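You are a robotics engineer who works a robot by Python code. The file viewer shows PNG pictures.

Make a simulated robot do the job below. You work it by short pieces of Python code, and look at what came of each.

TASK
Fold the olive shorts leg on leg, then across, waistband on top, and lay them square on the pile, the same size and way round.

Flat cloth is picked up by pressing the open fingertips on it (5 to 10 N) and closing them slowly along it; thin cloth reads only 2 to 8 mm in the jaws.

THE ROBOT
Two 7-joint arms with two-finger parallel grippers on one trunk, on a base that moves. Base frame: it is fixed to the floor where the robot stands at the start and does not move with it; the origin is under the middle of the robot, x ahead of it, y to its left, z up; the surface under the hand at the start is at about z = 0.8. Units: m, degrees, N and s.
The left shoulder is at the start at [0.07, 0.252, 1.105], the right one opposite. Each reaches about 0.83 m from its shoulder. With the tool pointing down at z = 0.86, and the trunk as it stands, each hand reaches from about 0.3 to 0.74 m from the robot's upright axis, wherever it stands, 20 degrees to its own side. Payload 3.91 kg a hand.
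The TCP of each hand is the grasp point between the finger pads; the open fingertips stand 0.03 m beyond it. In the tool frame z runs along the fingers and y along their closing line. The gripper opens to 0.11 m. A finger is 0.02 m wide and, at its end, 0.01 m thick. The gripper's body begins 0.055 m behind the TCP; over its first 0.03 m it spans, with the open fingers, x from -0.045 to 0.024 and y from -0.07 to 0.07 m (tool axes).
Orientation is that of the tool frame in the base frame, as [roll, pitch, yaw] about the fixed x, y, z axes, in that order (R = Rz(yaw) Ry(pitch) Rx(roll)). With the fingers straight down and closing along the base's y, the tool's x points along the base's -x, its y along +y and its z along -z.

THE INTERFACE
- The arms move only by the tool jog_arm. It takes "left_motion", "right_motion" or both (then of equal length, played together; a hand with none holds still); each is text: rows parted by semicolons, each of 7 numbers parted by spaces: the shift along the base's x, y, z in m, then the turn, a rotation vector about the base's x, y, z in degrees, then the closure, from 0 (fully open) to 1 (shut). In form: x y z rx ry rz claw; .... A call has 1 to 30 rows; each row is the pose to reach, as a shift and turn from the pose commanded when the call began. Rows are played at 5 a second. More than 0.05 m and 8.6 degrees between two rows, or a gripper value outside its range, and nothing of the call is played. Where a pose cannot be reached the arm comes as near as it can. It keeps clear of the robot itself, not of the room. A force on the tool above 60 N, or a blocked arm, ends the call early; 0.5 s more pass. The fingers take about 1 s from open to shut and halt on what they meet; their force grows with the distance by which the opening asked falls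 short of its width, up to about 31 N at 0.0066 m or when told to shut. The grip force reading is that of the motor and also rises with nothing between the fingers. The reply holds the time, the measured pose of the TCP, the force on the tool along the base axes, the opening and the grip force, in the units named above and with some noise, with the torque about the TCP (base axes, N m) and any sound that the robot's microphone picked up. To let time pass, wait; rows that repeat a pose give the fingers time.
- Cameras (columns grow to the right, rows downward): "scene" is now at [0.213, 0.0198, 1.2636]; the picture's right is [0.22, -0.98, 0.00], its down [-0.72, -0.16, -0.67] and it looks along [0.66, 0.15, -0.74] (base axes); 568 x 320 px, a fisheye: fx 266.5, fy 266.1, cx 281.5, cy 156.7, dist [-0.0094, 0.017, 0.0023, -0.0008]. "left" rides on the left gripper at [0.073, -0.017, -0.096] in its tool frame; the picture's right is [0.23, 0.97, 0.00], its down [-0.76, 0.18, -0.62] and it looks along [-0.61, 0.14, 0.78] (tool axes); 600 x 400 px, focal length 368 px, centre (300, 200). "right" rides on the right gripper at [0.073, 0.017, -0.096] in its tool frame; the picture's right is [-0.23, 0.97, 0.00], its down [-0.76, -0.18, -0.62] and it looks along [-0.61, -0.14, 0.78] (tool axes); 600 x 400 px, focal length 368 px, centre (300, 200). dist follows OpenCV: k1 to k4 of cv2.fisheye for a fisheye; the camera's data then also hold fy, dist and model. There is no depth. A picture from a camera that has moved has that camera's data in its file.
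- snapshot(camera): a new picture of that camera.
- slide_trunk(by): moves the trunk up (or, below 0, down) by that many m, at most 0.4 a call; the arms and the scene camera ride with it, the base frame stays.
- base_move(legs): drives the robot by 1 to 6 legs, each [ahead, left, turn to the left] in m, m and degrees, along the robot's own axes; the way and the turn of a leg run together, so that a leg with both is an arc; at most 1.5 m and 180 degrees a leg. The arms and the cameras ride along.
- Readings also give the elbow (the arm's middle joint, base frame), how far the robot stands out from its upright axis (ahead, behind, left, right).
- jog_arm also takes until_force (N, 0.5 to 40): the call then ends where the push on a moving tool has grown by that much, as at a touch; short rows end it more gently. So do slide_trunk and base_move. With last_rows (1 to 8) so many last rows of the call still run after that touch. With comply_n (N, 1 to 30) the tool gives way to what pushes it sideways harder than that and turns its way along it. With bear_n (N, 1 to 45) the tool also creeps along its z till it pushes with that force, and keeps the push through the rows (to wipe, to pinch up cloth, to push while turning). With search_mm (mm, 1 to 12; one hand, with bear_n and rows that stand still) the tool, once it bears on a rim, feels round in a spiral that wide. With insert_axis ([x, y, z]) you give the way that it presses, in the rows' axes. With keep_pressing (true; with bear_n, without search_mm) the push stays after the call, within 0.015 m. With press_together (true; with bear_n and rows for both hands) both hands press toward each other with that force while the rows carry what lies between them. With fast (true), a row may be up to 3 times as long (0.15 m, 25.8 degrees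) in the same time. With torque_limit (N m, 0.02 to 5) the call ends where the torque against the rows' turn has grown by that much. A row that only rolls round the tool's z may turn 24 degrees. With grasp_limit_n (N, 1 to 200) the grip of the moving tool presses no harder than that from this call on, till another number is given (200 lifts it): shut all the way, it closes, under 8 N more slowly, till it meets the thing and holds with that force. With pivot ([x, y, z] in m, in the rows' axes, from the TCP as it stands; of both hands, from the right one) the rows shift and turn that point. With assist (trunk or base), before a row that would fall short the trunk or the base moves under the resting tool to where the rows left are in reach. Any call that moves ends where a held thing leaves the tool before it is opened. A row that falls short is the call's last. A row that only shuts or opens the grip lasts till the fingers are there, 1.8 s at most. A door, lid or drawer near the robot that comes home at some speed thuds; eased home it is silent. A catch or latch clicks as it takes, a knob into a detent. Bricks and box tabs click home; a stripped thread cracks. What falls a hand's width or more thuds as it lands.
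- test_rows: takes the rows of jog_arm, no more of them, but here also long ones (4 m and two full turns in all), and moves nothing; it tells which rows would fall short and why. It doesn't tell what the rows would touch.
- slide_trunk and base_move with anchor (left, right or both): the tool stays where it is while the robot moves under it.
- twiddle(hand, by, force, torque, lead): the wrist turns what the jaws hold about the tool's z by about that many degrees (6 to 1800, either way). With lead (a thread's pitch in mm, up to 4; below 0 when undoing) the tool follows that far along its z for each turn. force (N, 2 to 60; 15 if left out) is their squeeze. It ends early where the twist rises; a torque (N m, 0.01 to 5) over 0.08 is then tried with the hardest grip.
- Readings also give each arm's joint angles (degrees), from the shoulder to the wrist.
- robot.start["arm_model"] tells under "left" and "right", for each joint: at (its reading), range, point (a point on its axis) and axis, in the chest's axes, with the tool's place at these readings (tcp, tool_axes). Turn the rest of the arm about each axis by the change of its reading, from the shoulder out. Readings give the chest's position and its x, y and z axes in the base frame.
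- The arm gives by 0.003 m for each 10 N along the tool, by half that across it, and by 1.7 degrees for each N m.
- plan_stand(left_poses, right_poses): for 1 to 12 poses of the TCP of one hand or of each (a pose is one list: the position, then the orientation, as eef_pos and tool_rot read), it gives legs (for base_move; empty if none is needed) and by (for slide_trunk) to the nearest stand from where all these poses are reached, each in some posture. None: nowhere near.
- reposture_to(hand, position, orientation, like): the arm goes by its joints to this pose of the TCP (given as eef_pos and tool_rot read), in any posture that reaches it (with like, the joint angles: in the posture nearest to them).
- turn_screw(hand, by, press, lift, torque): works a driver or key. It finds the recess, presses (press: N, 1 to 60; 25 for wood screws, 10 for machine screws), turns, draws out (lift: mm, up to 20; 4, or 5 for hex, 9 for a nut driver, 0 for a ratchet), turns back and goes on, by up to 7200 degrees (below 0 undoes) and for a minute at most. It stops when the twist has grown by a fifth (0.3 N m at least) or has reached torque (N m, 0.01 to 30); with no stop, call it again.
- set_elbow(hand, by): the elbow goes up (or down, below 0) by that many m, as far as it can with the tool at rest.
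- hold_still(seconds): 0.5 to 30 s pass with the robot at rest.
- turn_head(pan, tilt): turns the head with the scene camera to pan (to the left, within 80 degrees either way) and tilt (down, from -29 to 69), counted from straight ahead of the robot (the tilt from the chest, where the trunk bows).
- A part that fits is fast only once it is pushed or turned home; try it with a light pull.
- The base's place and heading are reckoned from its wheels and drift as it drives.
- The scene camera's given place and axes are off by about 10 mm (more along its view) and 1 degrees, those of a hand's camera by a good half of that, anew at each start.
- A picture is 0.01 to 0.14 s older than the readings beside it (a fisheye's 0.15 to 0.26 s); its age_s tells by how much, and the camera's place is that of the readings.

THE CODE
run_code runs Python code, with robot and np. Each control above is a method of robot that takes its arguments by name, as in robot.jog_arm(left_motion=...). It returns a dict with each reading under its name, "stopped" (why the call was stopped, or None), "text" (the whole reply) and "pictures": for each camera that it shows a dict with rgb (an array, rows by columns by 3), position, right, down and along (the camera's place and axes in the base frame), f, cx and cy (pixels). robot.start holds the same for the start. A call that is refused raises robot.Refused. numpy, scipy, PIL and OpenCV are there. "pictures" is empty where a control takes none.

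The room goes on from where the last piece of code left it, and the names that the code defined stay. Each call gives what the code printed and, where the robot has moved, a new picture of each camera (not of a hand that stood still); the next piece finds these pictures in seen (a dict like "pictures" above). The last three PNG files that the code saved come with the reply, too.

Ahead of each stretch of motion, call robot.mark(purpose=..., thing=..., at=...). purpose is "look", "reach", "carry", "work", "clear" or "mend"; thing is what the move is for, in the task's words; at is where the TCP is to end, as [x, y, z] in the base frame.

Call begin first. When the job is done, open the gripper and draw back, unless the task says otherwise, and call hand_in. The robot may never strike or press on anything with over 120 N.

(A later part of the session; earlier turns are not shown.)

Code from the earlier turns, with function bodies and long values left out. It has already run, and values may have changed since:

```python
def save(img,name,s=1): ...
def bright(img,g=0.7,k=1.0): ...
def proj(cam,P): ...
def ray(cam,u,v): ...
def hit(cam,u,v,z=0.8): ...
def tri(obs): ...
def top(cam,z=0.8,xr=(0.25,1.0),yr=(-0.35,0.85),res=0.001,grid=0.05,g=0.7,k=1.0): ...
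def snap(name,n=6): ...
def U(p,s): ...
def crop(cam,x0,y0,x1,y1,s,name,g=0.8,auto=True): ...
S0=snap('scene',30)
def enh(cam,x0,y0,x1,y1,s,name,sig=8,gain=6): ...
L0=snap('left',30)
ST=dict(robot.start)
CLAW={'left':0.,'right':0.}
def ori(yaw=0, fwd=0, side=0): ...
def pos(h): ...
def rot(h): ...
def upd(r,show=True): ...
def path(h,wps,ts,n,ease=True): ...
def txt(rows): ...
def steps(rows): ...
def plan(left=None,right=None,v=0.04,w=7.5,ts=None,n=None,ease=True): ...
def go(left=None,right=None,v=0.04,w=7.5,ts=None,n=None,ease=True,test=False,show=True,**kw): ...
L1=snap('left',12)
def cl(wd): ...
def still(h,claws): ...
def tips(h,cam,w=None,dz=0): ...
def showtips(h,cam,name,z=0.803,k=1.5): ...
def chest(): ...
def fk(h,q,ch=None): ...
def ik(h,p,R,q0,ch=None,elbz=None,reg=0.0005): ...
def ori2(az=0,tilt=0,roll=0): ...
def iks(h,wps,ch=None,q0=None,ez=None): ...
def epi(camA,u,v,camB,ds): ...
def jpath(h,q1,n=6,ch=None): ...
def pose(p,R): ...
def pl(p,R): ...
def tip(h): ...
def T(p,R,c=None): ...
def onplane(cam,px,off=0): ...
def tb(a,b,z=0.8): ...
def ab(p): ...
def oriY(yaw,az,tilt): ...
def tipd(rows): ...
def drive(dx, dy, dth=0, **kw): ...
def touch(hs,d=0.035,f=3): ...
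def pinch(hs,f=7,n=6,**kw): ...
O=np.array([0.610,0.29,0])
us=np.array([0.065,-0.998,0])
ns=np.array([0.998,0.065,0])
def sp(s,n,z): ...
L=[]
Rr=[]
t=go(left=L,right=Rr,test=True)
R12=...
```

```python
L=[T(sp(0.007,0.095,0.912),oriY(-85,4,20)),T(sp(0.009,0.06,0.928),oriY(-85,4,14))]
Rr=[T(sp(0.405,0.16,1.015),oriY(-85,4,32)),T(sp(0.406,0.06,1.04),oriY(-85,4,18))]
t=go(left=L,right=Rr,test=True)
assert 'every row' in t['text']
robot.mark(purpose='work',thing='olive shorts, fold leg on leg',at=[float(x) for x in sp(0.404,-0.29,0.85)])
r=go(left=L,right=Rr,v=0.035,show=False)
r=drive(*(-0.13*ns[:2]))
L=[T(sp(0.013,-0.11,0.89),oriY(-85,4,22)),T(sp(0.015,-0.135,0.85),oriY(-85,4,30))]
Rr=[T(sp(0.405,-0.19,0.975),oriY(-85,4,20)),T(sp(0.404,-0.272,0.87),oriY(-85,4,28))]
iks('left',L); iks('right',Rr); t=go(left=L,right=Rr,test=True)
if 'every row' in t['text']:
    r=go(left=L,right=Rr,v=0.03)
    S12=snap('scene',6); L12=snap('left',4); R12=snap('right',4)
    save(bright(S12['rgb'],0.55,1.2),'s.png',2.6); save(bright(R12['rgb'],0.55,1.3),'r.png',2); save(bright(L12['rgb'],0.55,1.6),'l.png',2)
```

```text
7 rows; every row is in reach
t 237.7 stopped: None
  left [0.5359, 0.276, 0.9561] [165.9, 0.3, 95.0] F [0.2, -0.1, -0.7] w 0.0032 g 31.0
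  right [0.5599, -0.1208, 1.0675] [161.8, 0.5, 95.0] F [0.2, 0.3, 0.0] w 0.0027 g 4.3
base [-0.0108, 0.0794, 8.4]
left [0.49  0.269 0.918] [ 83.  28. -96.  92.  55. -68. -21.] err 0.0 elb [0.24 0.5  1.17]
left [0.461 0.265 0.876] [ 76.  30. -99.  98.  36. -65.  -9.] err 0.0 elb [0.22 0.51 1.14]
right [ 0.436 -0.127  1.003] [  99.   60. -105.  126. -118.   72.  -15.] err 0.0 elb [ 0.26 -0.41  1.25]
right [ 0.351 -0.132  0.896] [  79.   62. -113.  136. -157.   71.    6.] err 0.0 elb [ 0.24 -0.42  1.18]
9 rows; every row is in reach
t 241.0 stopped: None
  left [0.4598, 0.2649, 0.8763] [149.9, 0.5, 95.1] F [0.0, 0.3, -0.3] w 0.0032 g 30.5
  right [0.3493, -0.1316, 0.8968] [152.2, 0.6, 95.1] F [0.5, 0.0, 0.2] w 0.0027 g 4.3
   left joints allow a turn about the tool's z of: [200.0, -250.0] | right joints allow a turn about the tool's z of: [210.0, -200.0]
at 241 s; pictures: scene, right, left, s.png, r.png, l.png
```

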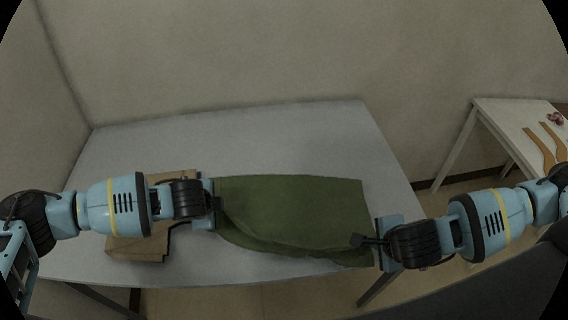

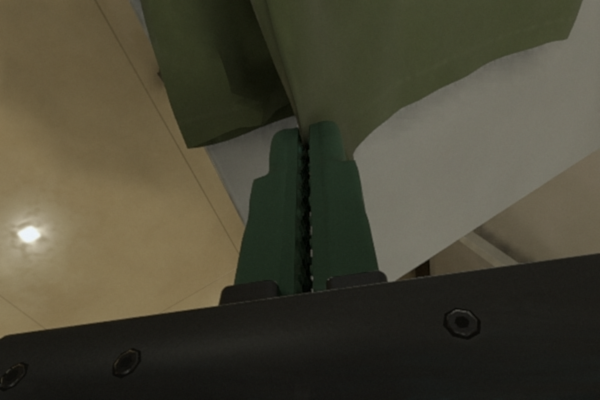

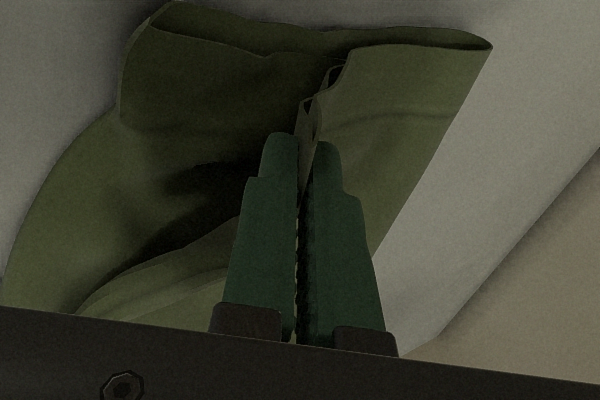

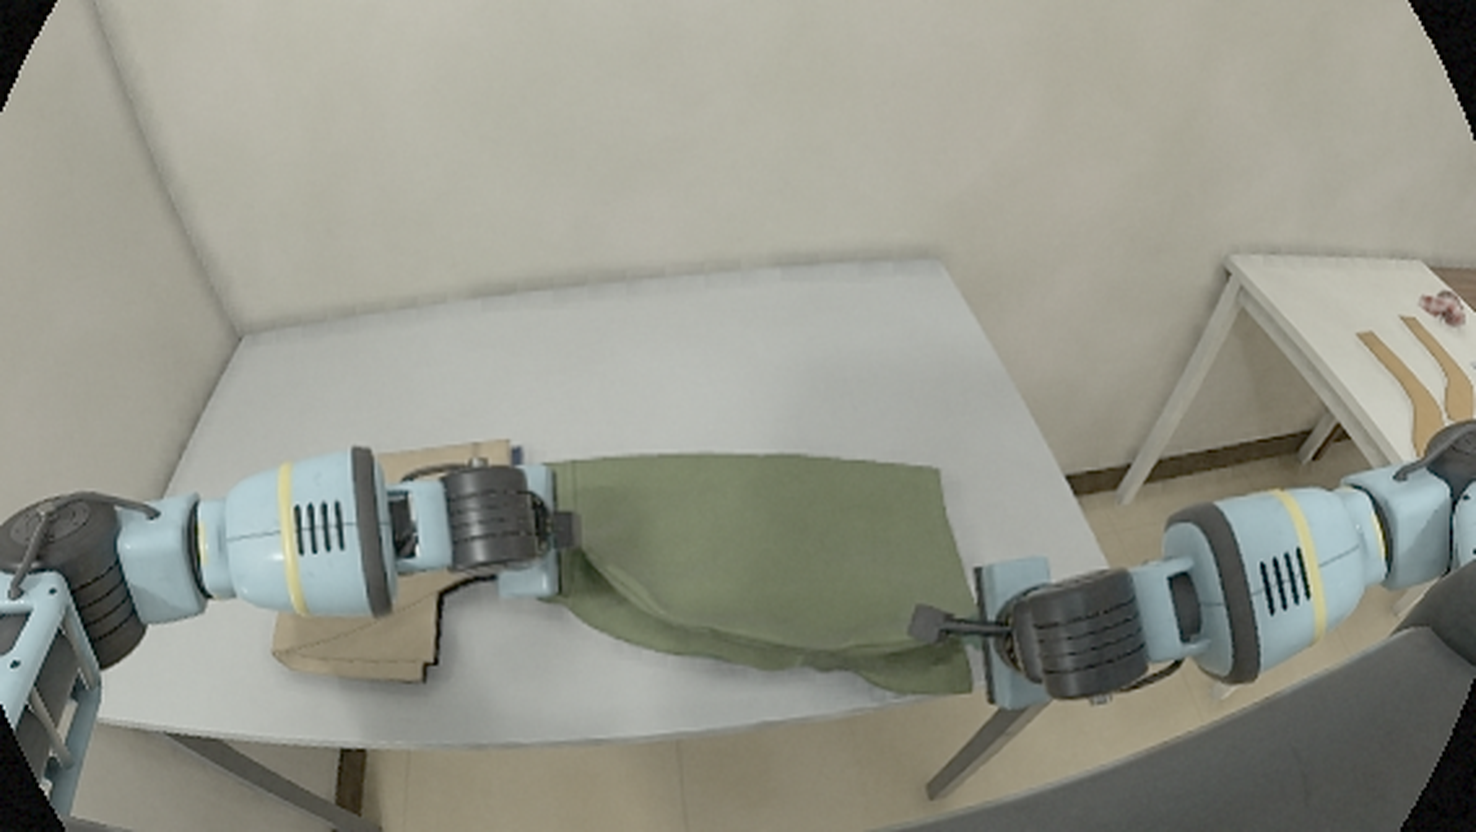

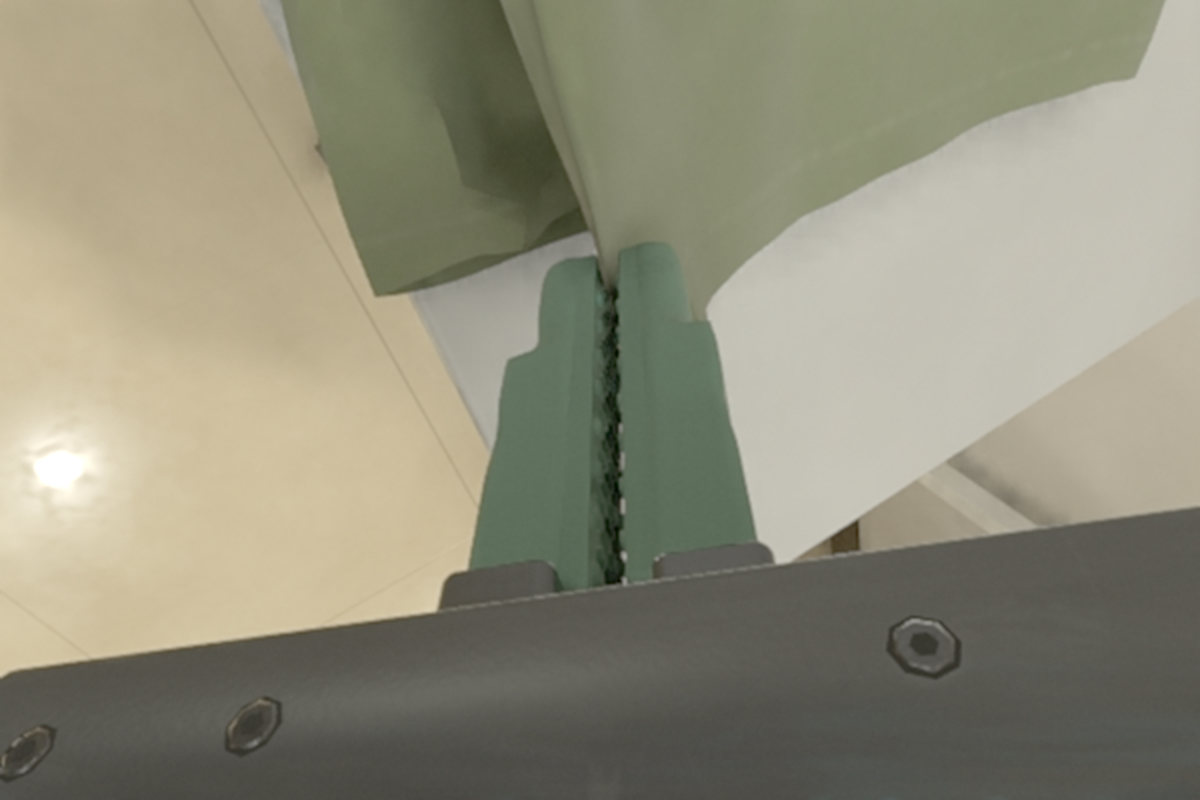

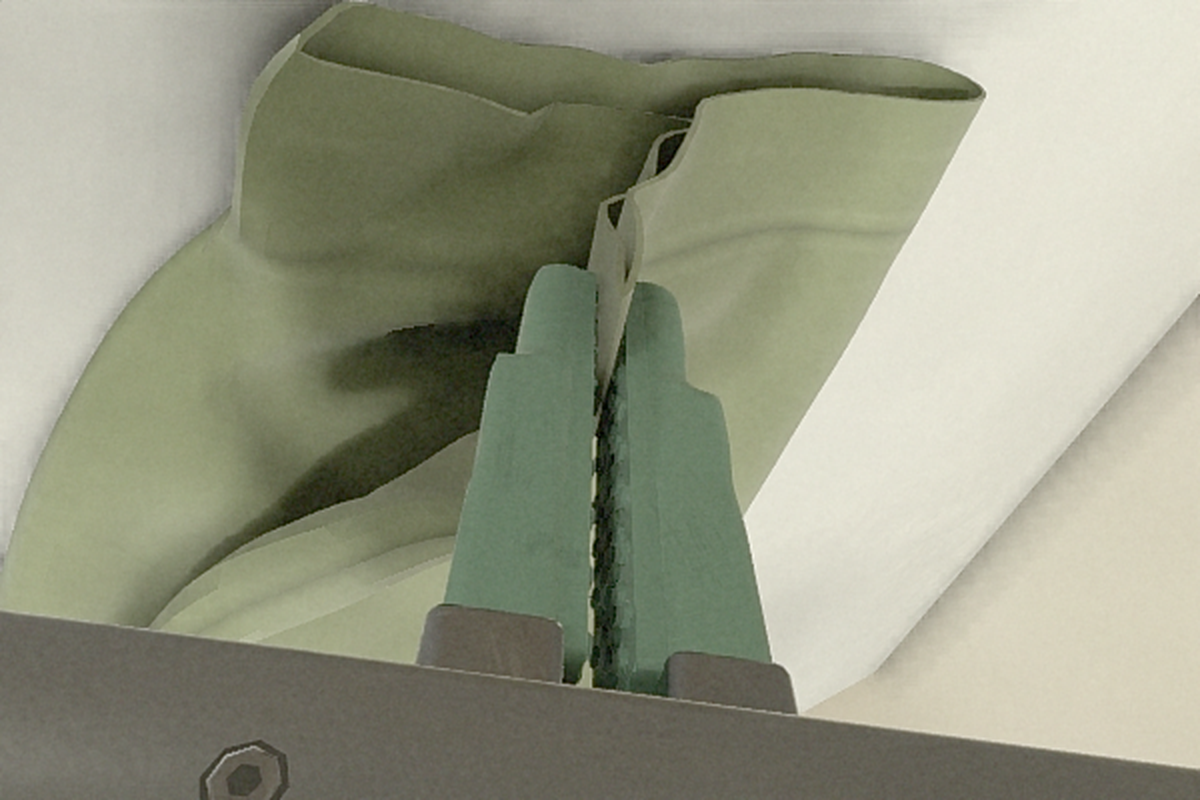

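```python
def sn(p): return np.round([(p-O)@us,(p-O)@ns,p[2]],3)
for n,p,z in(('W2',(335,5),0.805),('W2top',(302,50),0.82),('band end',(232,215),0.81),('wb fold',(985,95),0.815),('low edge mid',(650,63),0.802),('hip',(5,570),0.805)): print(n,sn(hit(L12,*U(p,2),z)))
for n,p,z in(('H2',(375,295),0.802),('hem low',(590,233),0.802),('I1',(1137,77),0.812),('seam low',(283,0),0.804)): print(n,sn(hit(R12,*U(p,2),z)))
print(sn(tip('left')),sn(tip('right')))
save(top(S12,0.81,(0.28,0.72),(-0.3,0.42),0.0006,g=0.55),'t.png')
```

```text
W2 [-0.021 -0.176  0.805]
W2top [-0.018 -0.185  0.82 ]
band end [ 0.017 -0.195  0.81 ]
wb fold [-0.024  0.011  0.815]
low edge mid [-0.017 -0.104  0.802]
hip [ 0.11  -0.247  0.805]
H2 [ 0.417 -0.309  0.802]
hem low [ 0.425 -0.246  0.802]
I1 [ 0.449 -0.016  0.812]
seam low [ 0.347 -0.301  0.804]
[ 0.015 -0.136  0.85 ] [ 0.404 -0.274  0.87 ]
at 241 s; pictures: t.png
```

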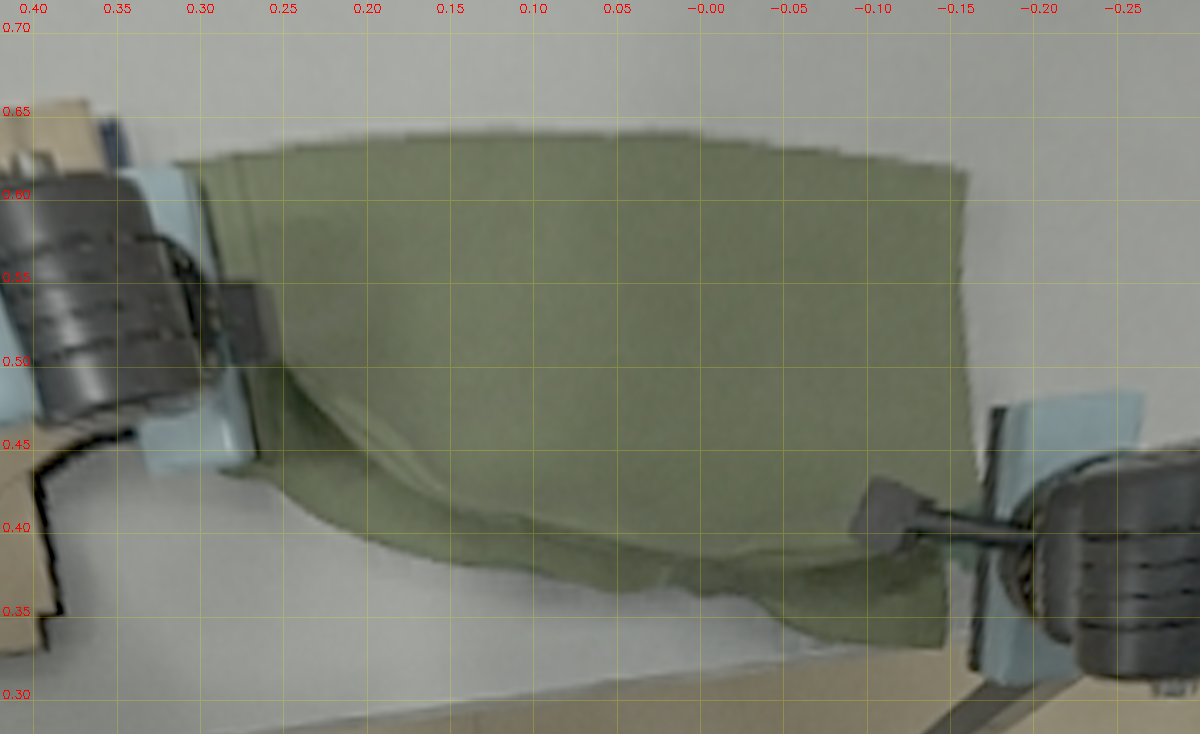

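```python
L=[T(sp(0.015,-0.158,0.823),oriY(-85,4,33))]
Rr=[T(sp(0.400,-0.303,0.822),oriY(-85,4,33))]
t=go(left=L,right=Rr,test=True); assert 'every row' in t['text']
r=go(left=L,right=Rr,v=0.015)
robot.mark(purpose='clear',thing='olive shorts, folded leg on leg',at=[float(x) for x in sp(0.40,-0.34,0.92)])
r=upd(robot.jog_arm(left_motion=still('left',[cl(0.016),cl(0.018)]),right_motion=still('right',[cl(0.016),cl(0.018)])),show=False)
L=[T(sp(0.015,-0.19,0.845),oriY(-85,4,33),cl(0.022)),T(sp(0.012,-0.205,0.89),oriY(-72,4,25),cl(0.04)),T(sp(0.01,-0.20,0.96),oriY(-5,4,0),cl(0.08))]
Rr=[T(sp(0.400,-0.325,0.84),oriY(-85,4,31),cl(0.022)),T(sp(0.42,-0.325,0.89),oriY(-72,4,18),cl(0.04)),T(sp(0.52,-0.26,0.96),oriY(-5,4,0),cl(0.08))]
t=go(left=L,right=Rr,test=True)
if 'every row' in t['text']:
    r=go(left=L,right=Rr,v=0.03,w=8.3)
    S13=snap('scene',10); L13=snap('left',6); R13=snap('right',6)
    save(top(S13,0.81,(0.28,0.72),(-0.3,0.42),0.0006,g=0.55),'t.png'); save(bright(R13['rgb'],0.55,1.3),'r.png',2); save(bright(L13['rgb'],0.55,1.6),'l.png',2)
```

```text
2 rows; right hand would fall short: row 1, 2 (row 1: joint 5 at its end (1 is at the shoulder); short by 0.007 m and 1.0 degrees; another posture of the arm reaches the last pose; with assist the robot looks for a place from which the rows are in reach)
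Traceback (most recent call last):
  File "code81", line 4, in <module>
    t=go(left=L,right=Rr,test=True); assert 'every row' in t['text']
                                            ^^^^^^^^^^^^^^^^^^^^^^^^
AssertionError
at 241 s; pictures: scene
```

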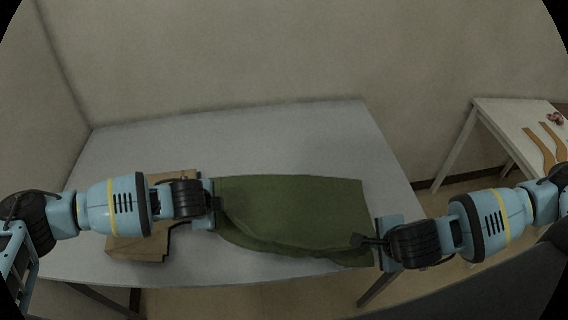

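```python
L=[T(sp(0.015,-0.158,0.823),oriY(-85,4,33))]
for az,tl in((25,28),(35,28),(45,28),(45,20)):
    Rr=[T(sp(0.400,-0.303,0.822),oriY(-85,az,tl))]
    t=go(left=L,right=Rr+[T(sp(0.402,-0.325,0.84),oriY(-85,az+5,tl-3))],test=True) if False else go(right=Rr+[T(sp(0.402,-0.325,0.84),oriY(-85,az+5,tl-3))],test=True)
    if 'every row' in t['text']: break
print(az,tl); assert 'every row' in t['text']
robot.mark(purpose='work',thing='olive shorts, fold leg on leg',at=[float(x) for x in Rr[-1][0]])
r=go(left=L,right=Rr,v=0.015,w=5)
robot.mark(purpose='clear',thing='olive shorts, folded leg on leg',at=[float(x) for x in sp(0.52,-0.26,0.99)])
r=upd(robot.jog_arm(left_motion=still('left',[cl(0.016),cl(0.018)]),right_motion=still('right',[cl(0.016),cl(0.018)])),show=False)
L=[T(sp(0.015,-0.19,0.845),oriY(-85,4,33),cl(0.022)),T(sp(0.012,-0.205,0.89),oriY(-72,4,25),cl(0.04)),T(sp(0.01,-0.20,0.96),oriY(-5,4,0),cl(0.08))]
Rr=[T(sp(0.402,-0.325,0.84),oriY(-85,az+5,tl-3),cl(0.022)),T(sp(0.42,-0.325,0.89),oriY(-72,az+10,15),cl(0.04)),T(sp(0.52,-0.26,0.96),oriY(-5,4,0),cl(0.08))]
t=go(left=L,right=Rr,test=True)
if 'every row' in t['text']:
    r=go(left=L,right=Rr,v=0.03,w=8.3)
    S13=snap('scene',10); L13=snap('left',6); R13=snap('right',6)
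    save(top(S13,0.81,(0.28,0.72),(-0.3,0.42),0.0006,g=0.55),'t.png'); save(bright(R13['rgb'],0.55,1.3),'r.png',2); save(bright(L13['rgb'],0.55,1.6),'l.png',2)
```

```text
3 rows; every row is in reach
25 28
t 242.9 stopped: None
  left [0.4372, 0.2636, 0.8473] [147.2, 0.5, 94.7] F [-0.1, 0.0, -0.8] w 0.0032 g 30.9
  right [0.3207, -0.1357, 0.8484] [153.1, -9.2, 97.0] F [0.5, 0.4, 0.0] w 0.0027 g 4.2
   left joints allow a turn about the tool's z of: [210.0, -250.0] | right joints allow a turn about the tool's z of: [250.0, -160.0]
17 rows; every row is in reach
t 247.9 stopped: None
  left [0.411, 0.2669, 0.9905] [179.9, 0.1, 174.9] F [0.1, 0.0, -0.2] w 0.0783 g 0.2
  right [0.3844, -0.2456, 0.9894] [-179.9, -0.1, 174.9] F [0.2, -0.1, 0.0] w 0.0798 g 0.1
   left joints allow a turn about the tool's z of: [220.0, -130.0] | right joints allow a turn about the tool's z of: [290.0, -50.0]
at 248 s; pictures: scene, right, left, t.png, r.png, l.png
```

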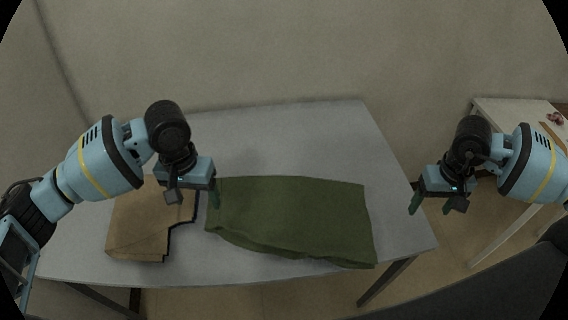

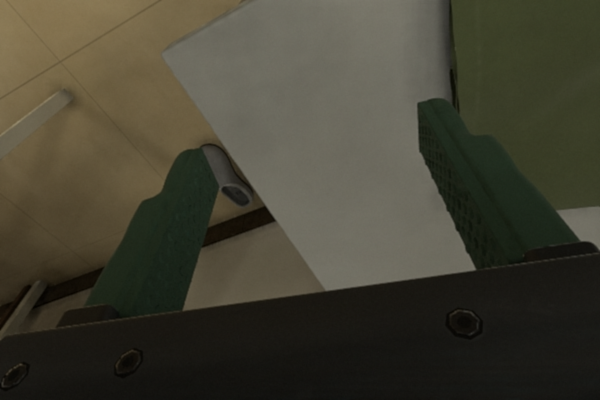

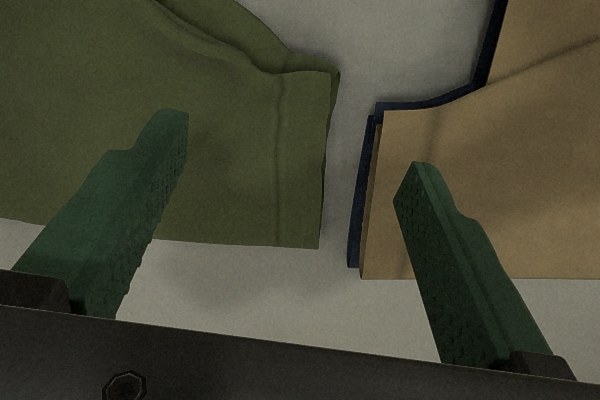

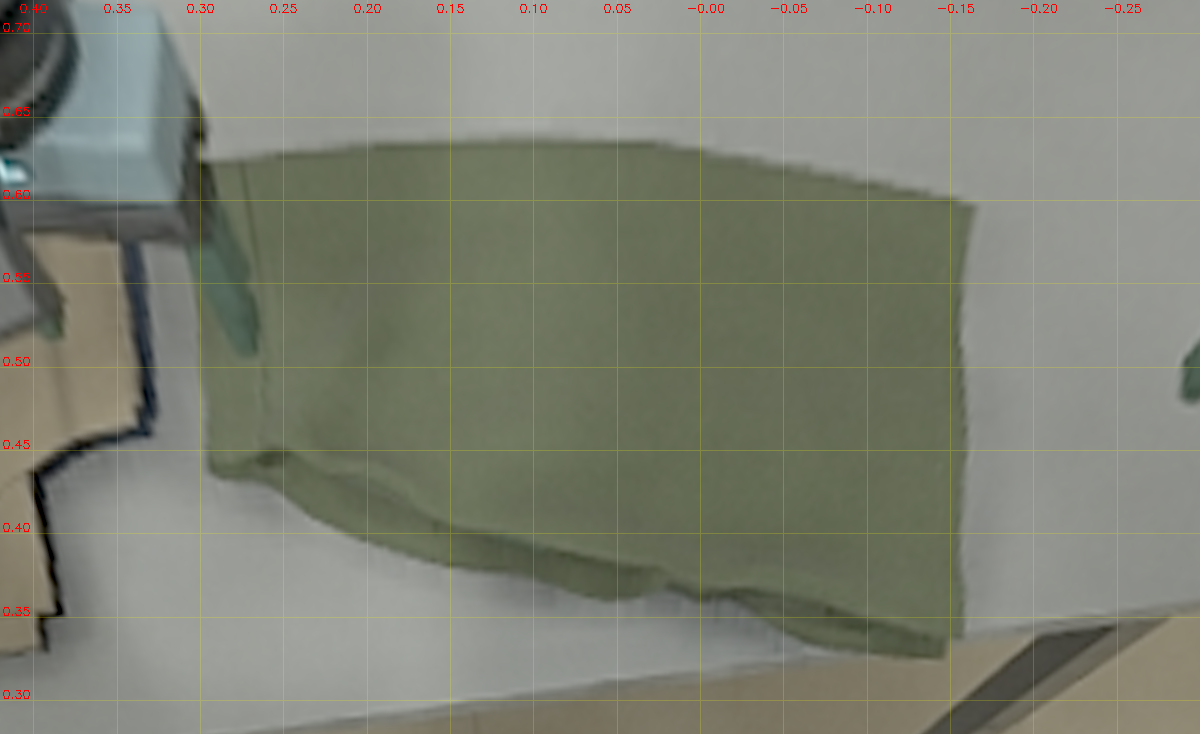

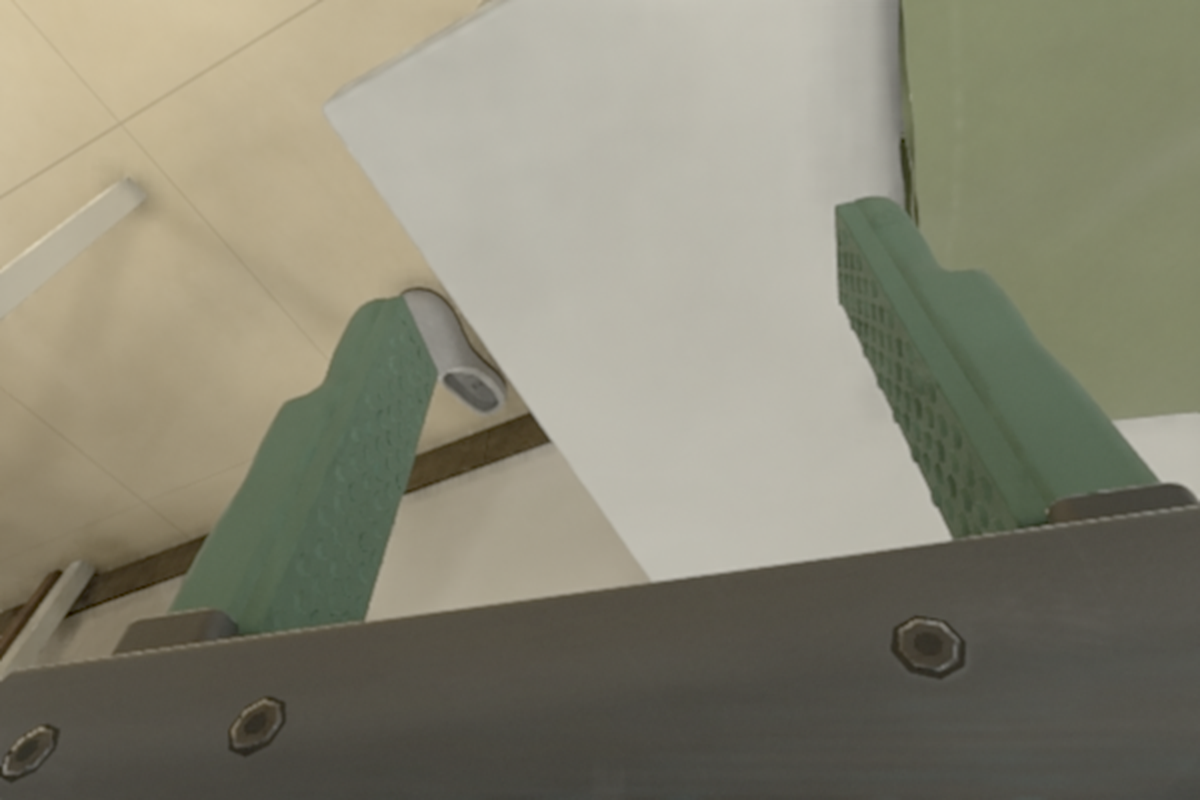

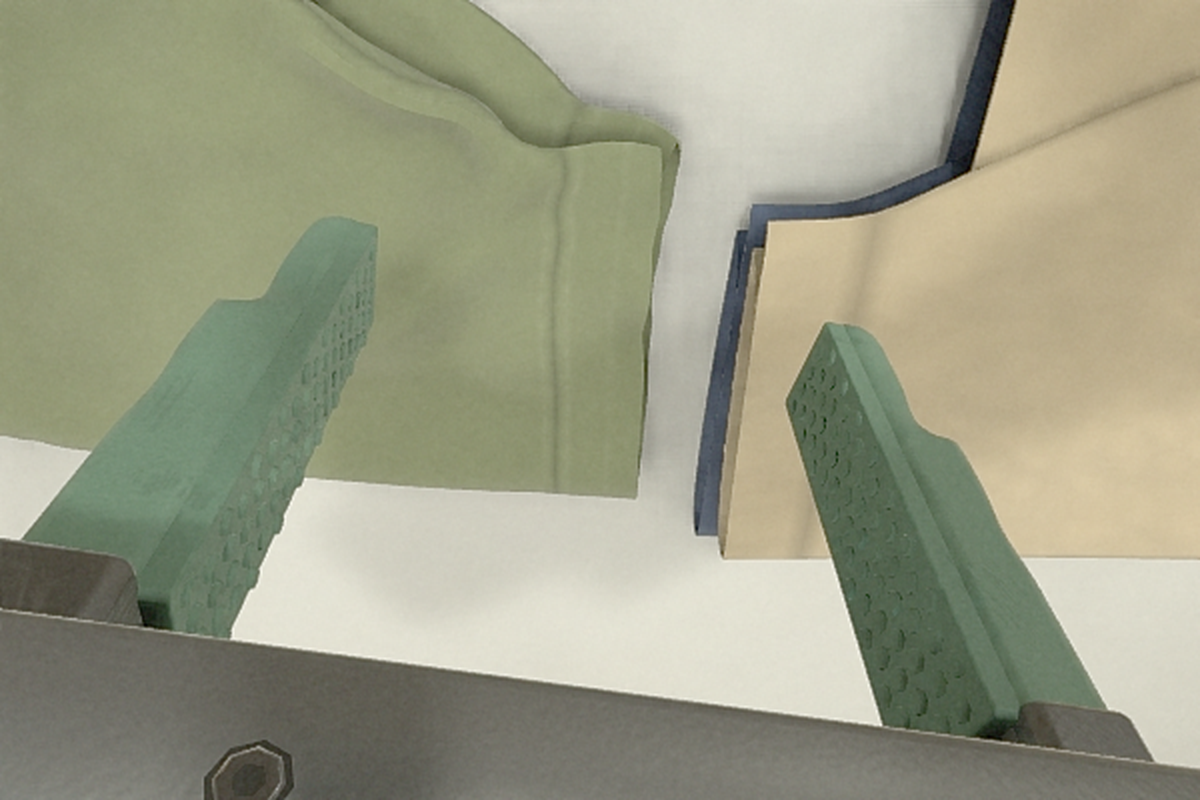

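```python
print('tan wb near',tri([(L0,*U((681,87),2)),(L1,*U((1055,34),2))])[0].round(3),hit(L13,*U((768,222),2),0.83).round(3))
print('tan wb far',tri([(L0,*U((636,430),2)),(L13,*U((724,556),2))]),hit(L13,*U((724,556),2),0.83).round(3),hit(L0,*U((636,430),2),0.83).round(3))
print('tan fold far',hit(L0,*U((1085,455),2),0.825).round(3),hit(L0,*U((1199,290),2),0.825).round(3))
for n,p,z in(('W1',(662,146),0.82),('W2',(680,143),0.805),('fold end',(637,497),0.815),('band far',(556,492),0.815),('band near',(565,150),0.82)): print(n,hit(L13,*U(p,2),z).round(3),sn(hit(L13,*U(p,2),z)))
S13=snap('scene',10)
save(top(S0,0.825,(0.28,0.72),(0.25,0.72),0.0005,g=0.55),'a.png')
crop(S13,195,165,395,280,6.5,'b.png',g=0.55)
```

```text
tan wb near [0.445 0.333 0.833] [0.447 0.336 0.83 ]
tan wb far (array([0.63510699, 0.36517724, 0.83140094]), [array([0.8, 0.1]), array([-0.9, -0. ])]) [0.637 0.367 0.83 ] [0.636 0.365 0.83 ]
tan fold far [0.597 0.642 0.825] [0.481 0.627 0.825]
W1 [0.428 0.293 0.82 ] [-0.015 -0.182  0.82 ]
W2 [0.431 0.301 0.805] [-0.023 -0.178  0.805]
fold end [0.614 0.316 0.815] [-0.026  0.005  0.815]
band far [0.616 0.273 0.815] [0.017 0.005 0.815]
band near [0.434 0.258 0.82 ] [ 0.02  -0.178  0.82 ]
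at 248 s; pictures: a.png, b.png
```

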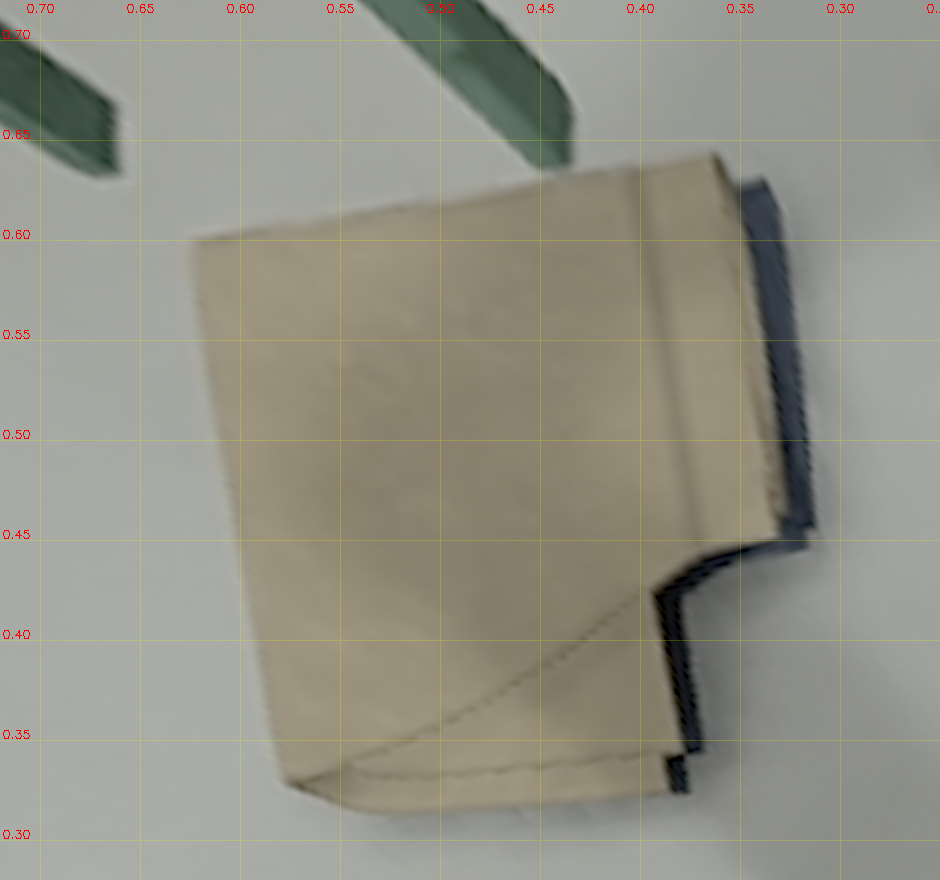

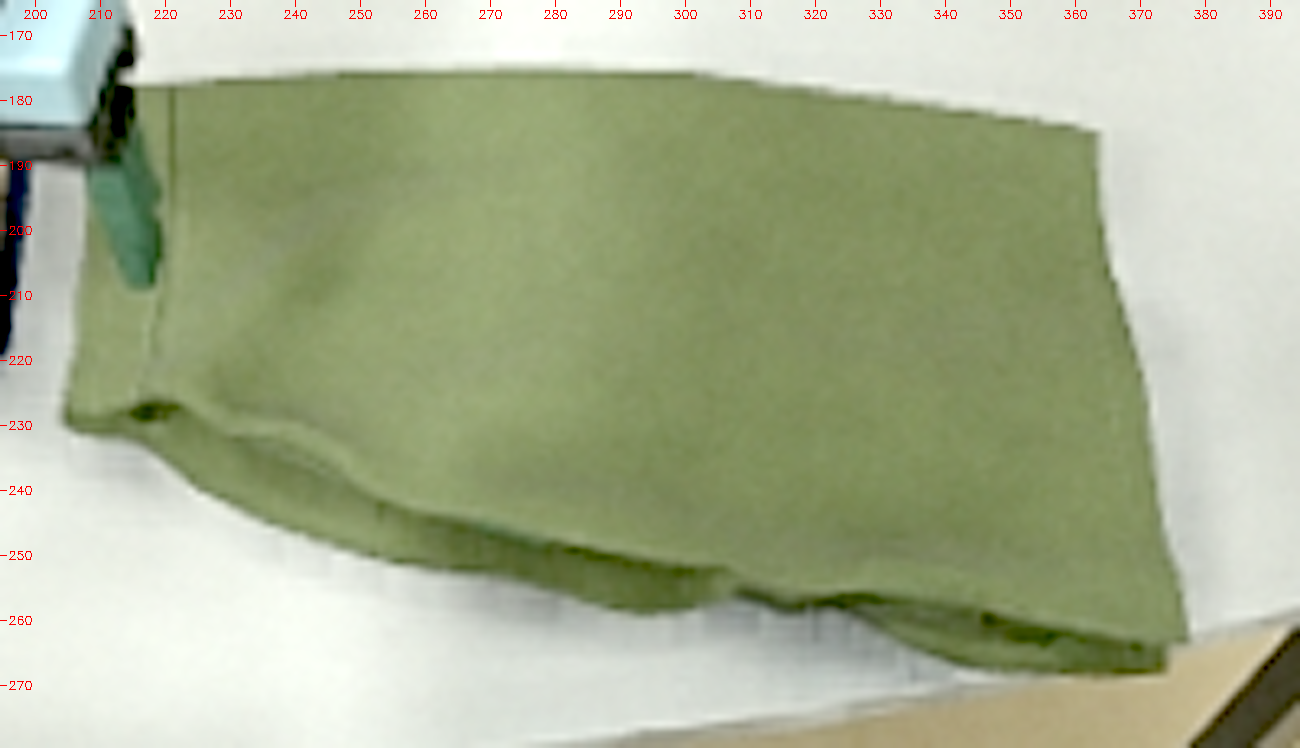

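```python
robot.mark(purpose='reach',thing='olive shorts, waistband',at=[float(x) for x in sp(0.02,-0.03,0.84)])
r=drive(0.085,0.03,22)
r=upd(robot.turn_head(pan=-18,tilt=45),show=False)
OLn=oriY(4,4,22); ORf=oriY(4,130,8)
L=[T(sp(0.0,-0.19,0.92),oriY(10,4,14),cl(0.07)),T(sp(0.022,-0.158,0.85),OLn,cl(0.062))]
Rr=[T(sp(0.12,-0.02,0.93),oriY(10,130,5),cl(0.07)),T(sp(0.018,-0.024,0.85),ORf,cl(0.062))]
iks('left',L); iks('right',Rr); t=go(left=L,right=Rr,test=True)
```

```text
t 249.8 stopped: None
  left [0.3909, 0.4446, 0.9896] [179.9, 0.1, -162.5] F [0.2, 0.0, -0.4] w 0.0783 g 0.1
  right [0.5643, -0.0384, 0.9896] [-179.8, -0.1, -162.6] F [0.3, 0.4, 0.1] w 0.0798 g 0.0
base [0.0713, 0.1062, 31.0]
left [0.413 0.277 0.949] [ 72.  13. -83. 105.  52. -90.  68.] err 0.0 elb [0.18 0.52 1.11]
left [0.443 0.257 0.878] [ 67.   9. -91.  96.  39. -77.  64.] err 0.0 elb [0.18 0.5  1.08]
right [0.6   0.167 0.96 ] [  75.   41.  -74.   92. -104.   87. -110.] err 0.0 elb [ 0.53 -0.14  1.16]
right [0.59  0.267 0.88 ] [  71.   23.  -77.   69. -108.   79. -109.] err 0.0 elb [ 0.51 -0.04  1.12]
11 rows; every row is in reach
at 251 s; pictures: scene, right, left
```

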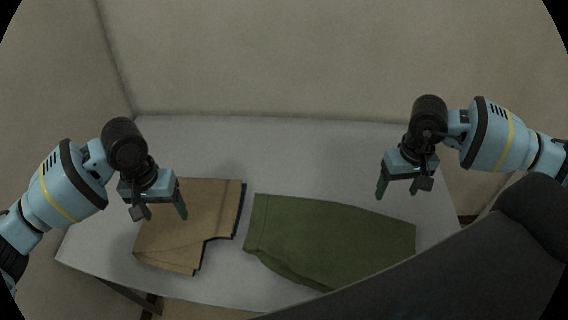

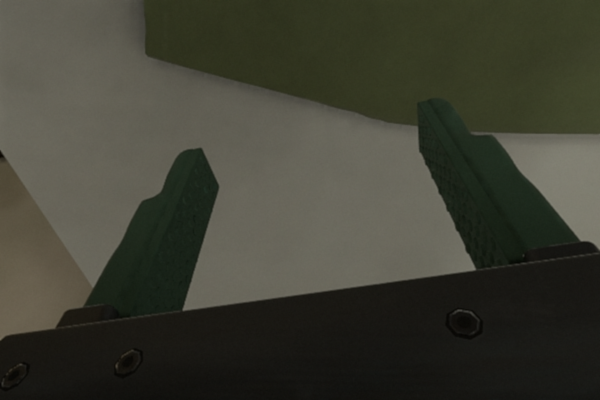

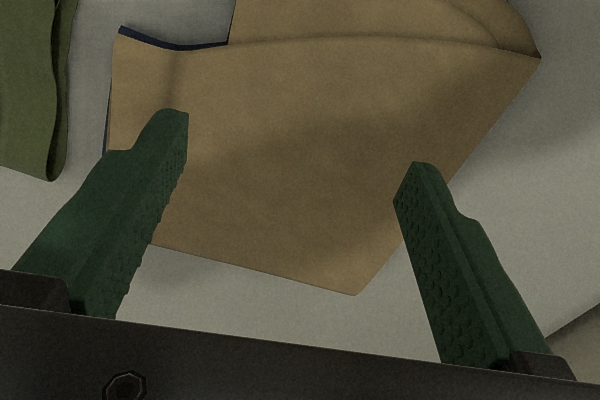

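```python
L14=snap('left',10); S14=snap('scene',8)
save(bright(L14['rgb'],0.55,1.6),'a.png',2)
for n,p in(('fold far',(355,294)),('fold near',(541,58)),('wb near',(116,34))): print(n,hit(L14,*p,0.83).round(3),hit(L14,*p,0.82).round(3))
print(tri([(L14,355,294),(L0,*U((1085,455),2))]))
r=go(left=L,right=Rr,v=0.04)
L15=snap('left',4); R15=snap('right',4); showtips('left',L15,'l.png',z=0.81); showtips('right',R15,'r.png',z=0.81,k=1.3)
```

```text
fold far [0.587 0.634 0.83 ] [0.597 0.642 0.82 ]
fold near [0.312 0.59  0.83 ] [0.312 0.597 0.82 ]
wb near [0.444 0.337 0.83 ] [0.449 0.334 0.82 ]
(array([0.59735854, 0.64269603, 0.82198328]), [array([0.4, 1.5]), array([-0.9, -1.2])])
t 253.5 stopped: None
  left [0.4422, 0.2563, 0.8774] [-179.9, 22.1, -175.8] F [-0.2, 0.1, 0.1] w 0.0633 g 0.0
  right [0.5892, 0.2678, 0.8793] [173.7, -4.8, -175.7] F [0.1, 0.3, 0.3] w 0.0617 g 0.0
   left joints allow a turn about the tool's z of: [240.0, -150.0] | right joints allow a turn about the tool's z of: [300.0, -60.0]
at 253 s; pictures: scene, right, left, a.png, l.png, r.png
```

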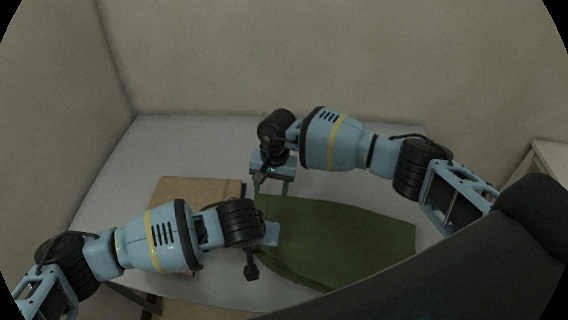

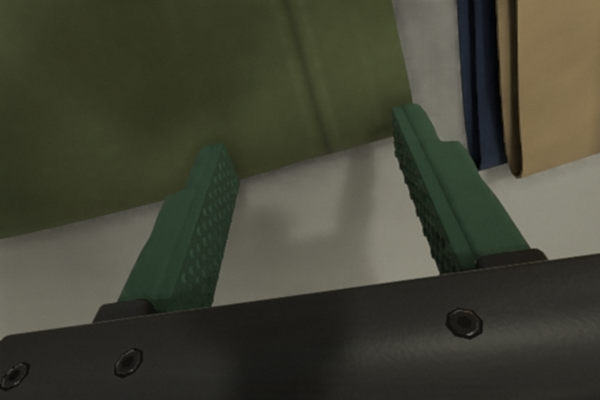

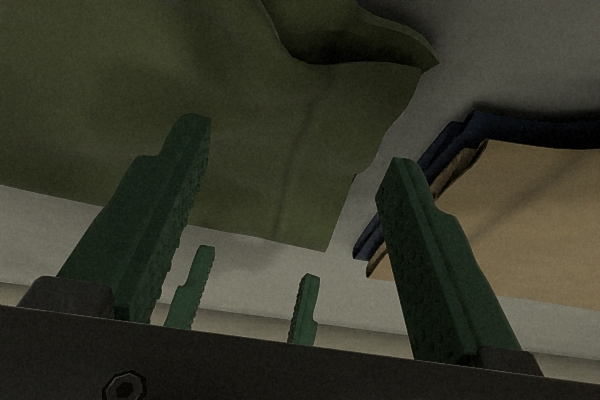

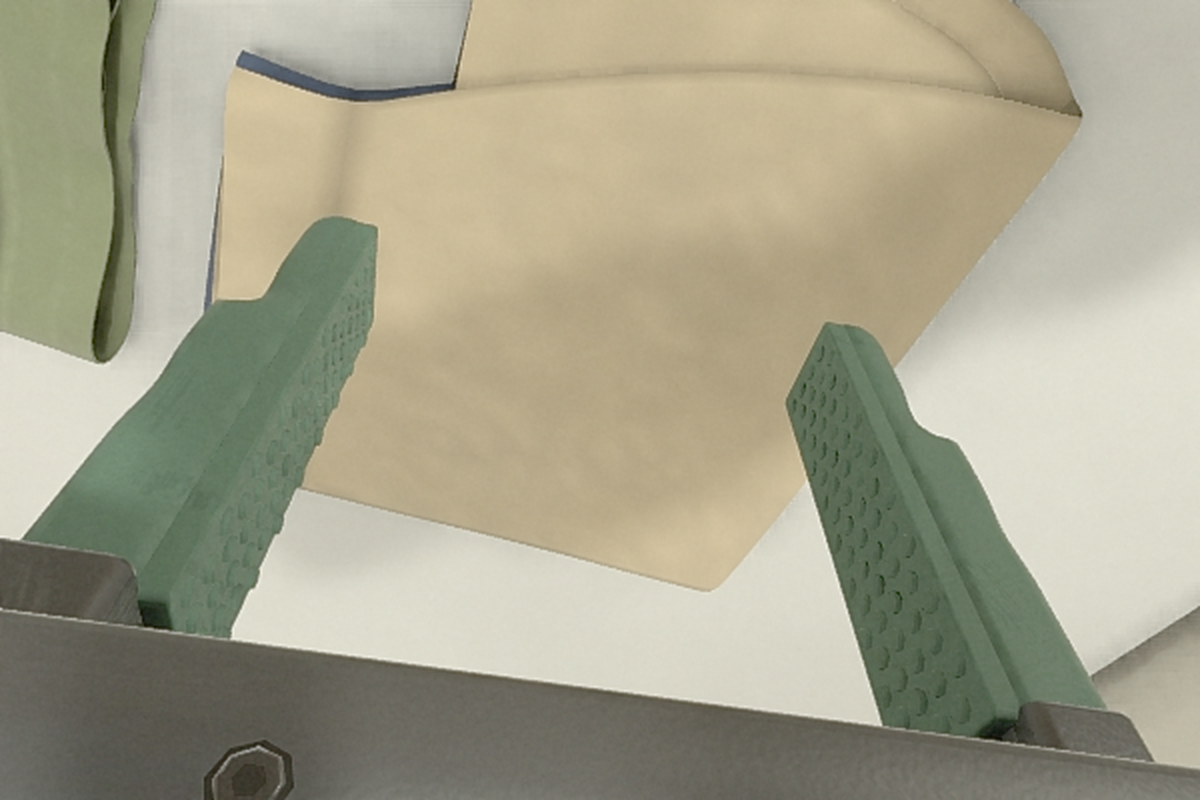

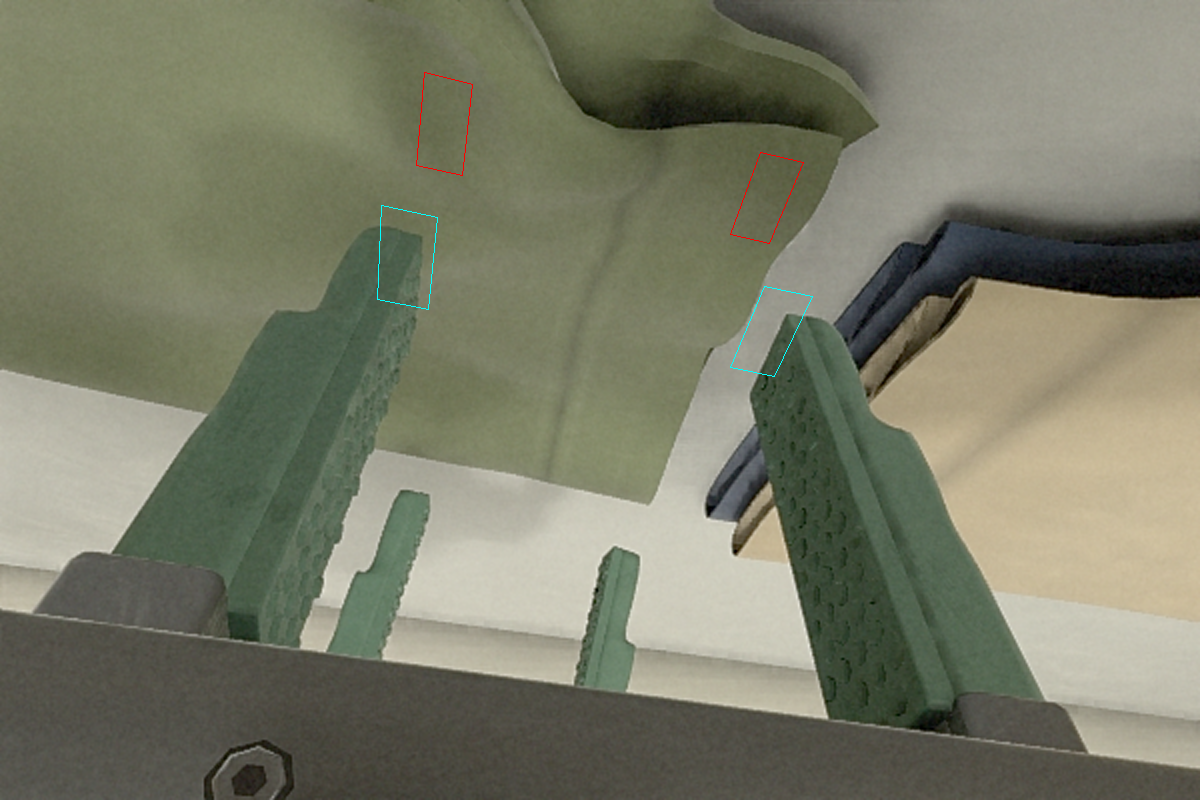

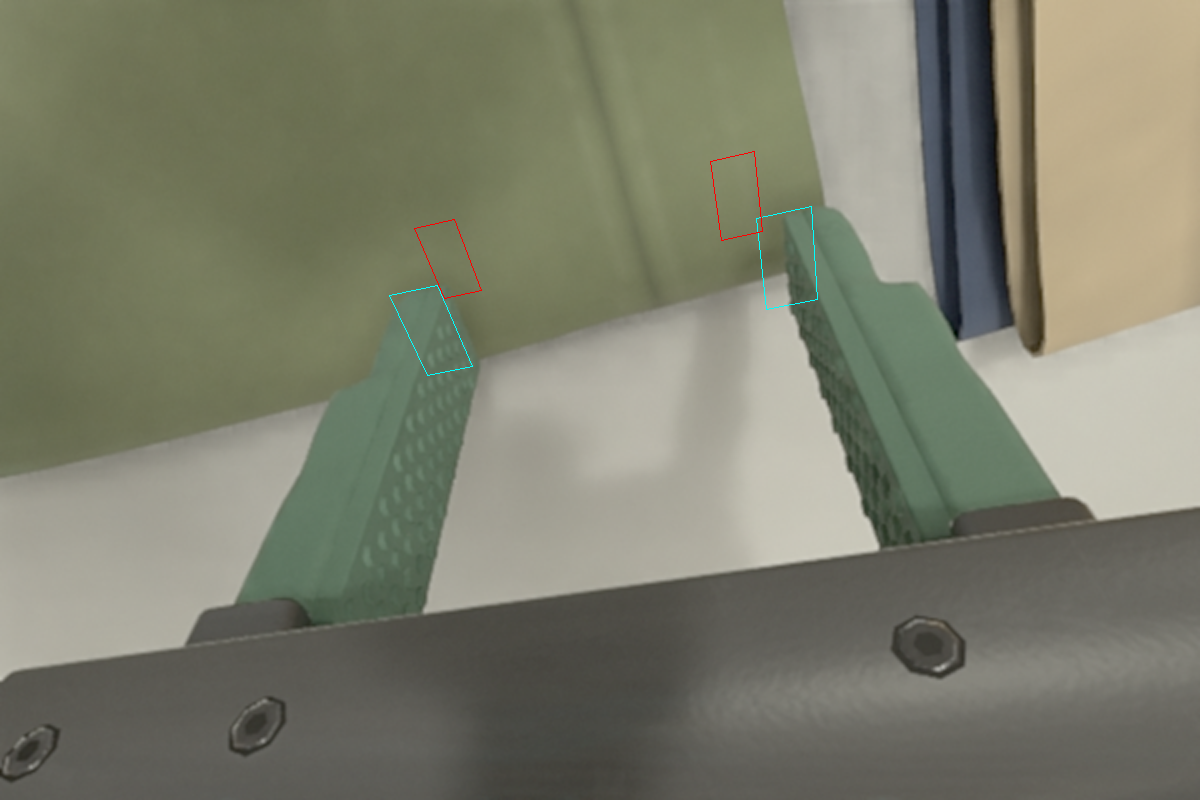

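```python
import inspect
print(pos('left'), pos('right'), tip('left'), tip('right'), CLAW)
print(ST.keys())
```

```text
[0.4422 0.2563 0.8774] [0.5892 0.2678 0.8793] [0.45346023 0.2570744  0.84960418] [0.58646502 0.27089568 0.84958575] {'left': 0.4363636363636364, 'right': 0.4363636363636364}
dict_keys(['stopped', 'text', 'clock', 'left_eef_pos', 'left_tool_rot', 'left_wrist_force', 'left_moment', 'left_width', 'left_gripper_force', 'left_joint angles', 'left_elbow', 'right_eef_pos', 'right_tool_rot', 'right_wrist_force', 'right_moment', 'right_width', 'right_gripper_force', 'right_joint angles', 'right_elbow', 'trunk travel left (down, up)', 'robot x, y, heading', 'stands out', 'chest position', 'chest axes', 'head pan, tilt', 'pictures', 'arm_model', "left joints allow a turn about the tool's z of", "right joints allow a turn about the tool's z of", 'left hand out of reach, approached as far as the arm can', 'stopped in row 5 (left hand)', 'left_mean force', 'right_mean force', 'stopped in row 4 (right hand)', 'right hand out of reach, approached as far as the arm can', 'stopped in row 5 (right hand)'])
at 253 s; pictures: none, as the robot has not moved
```

```python
S=snap('scene',6); L=snap('left',6); R=snap('right',6)
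save(bright(S['rgb'],0.7),'s',2)
showtips('left',L,'l',0.803,1.0) if False else None
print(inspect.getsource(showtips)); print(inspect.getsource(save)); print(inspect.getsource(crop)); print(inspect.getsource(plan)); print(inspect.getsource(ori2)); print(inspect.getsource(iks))
```

```text
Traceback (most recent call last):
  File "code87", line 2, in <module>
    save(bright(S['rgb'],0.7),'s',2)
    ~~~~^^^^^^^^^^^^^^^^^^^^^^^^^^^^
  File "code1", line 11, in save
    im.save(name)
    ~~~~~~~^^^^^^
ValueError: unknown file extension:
at 253 s; pictures: none, as the robot has not moved
```

```python
save(bright(S['rgb'],0.7),'s.png',2)
save(bright(L['rgb'],0.7),'l.png',2)
save(bright(R['rgb'],0.7),'r.png',2)
```

```text
at 253 s; pictures: s.png, l.png, r.png
```

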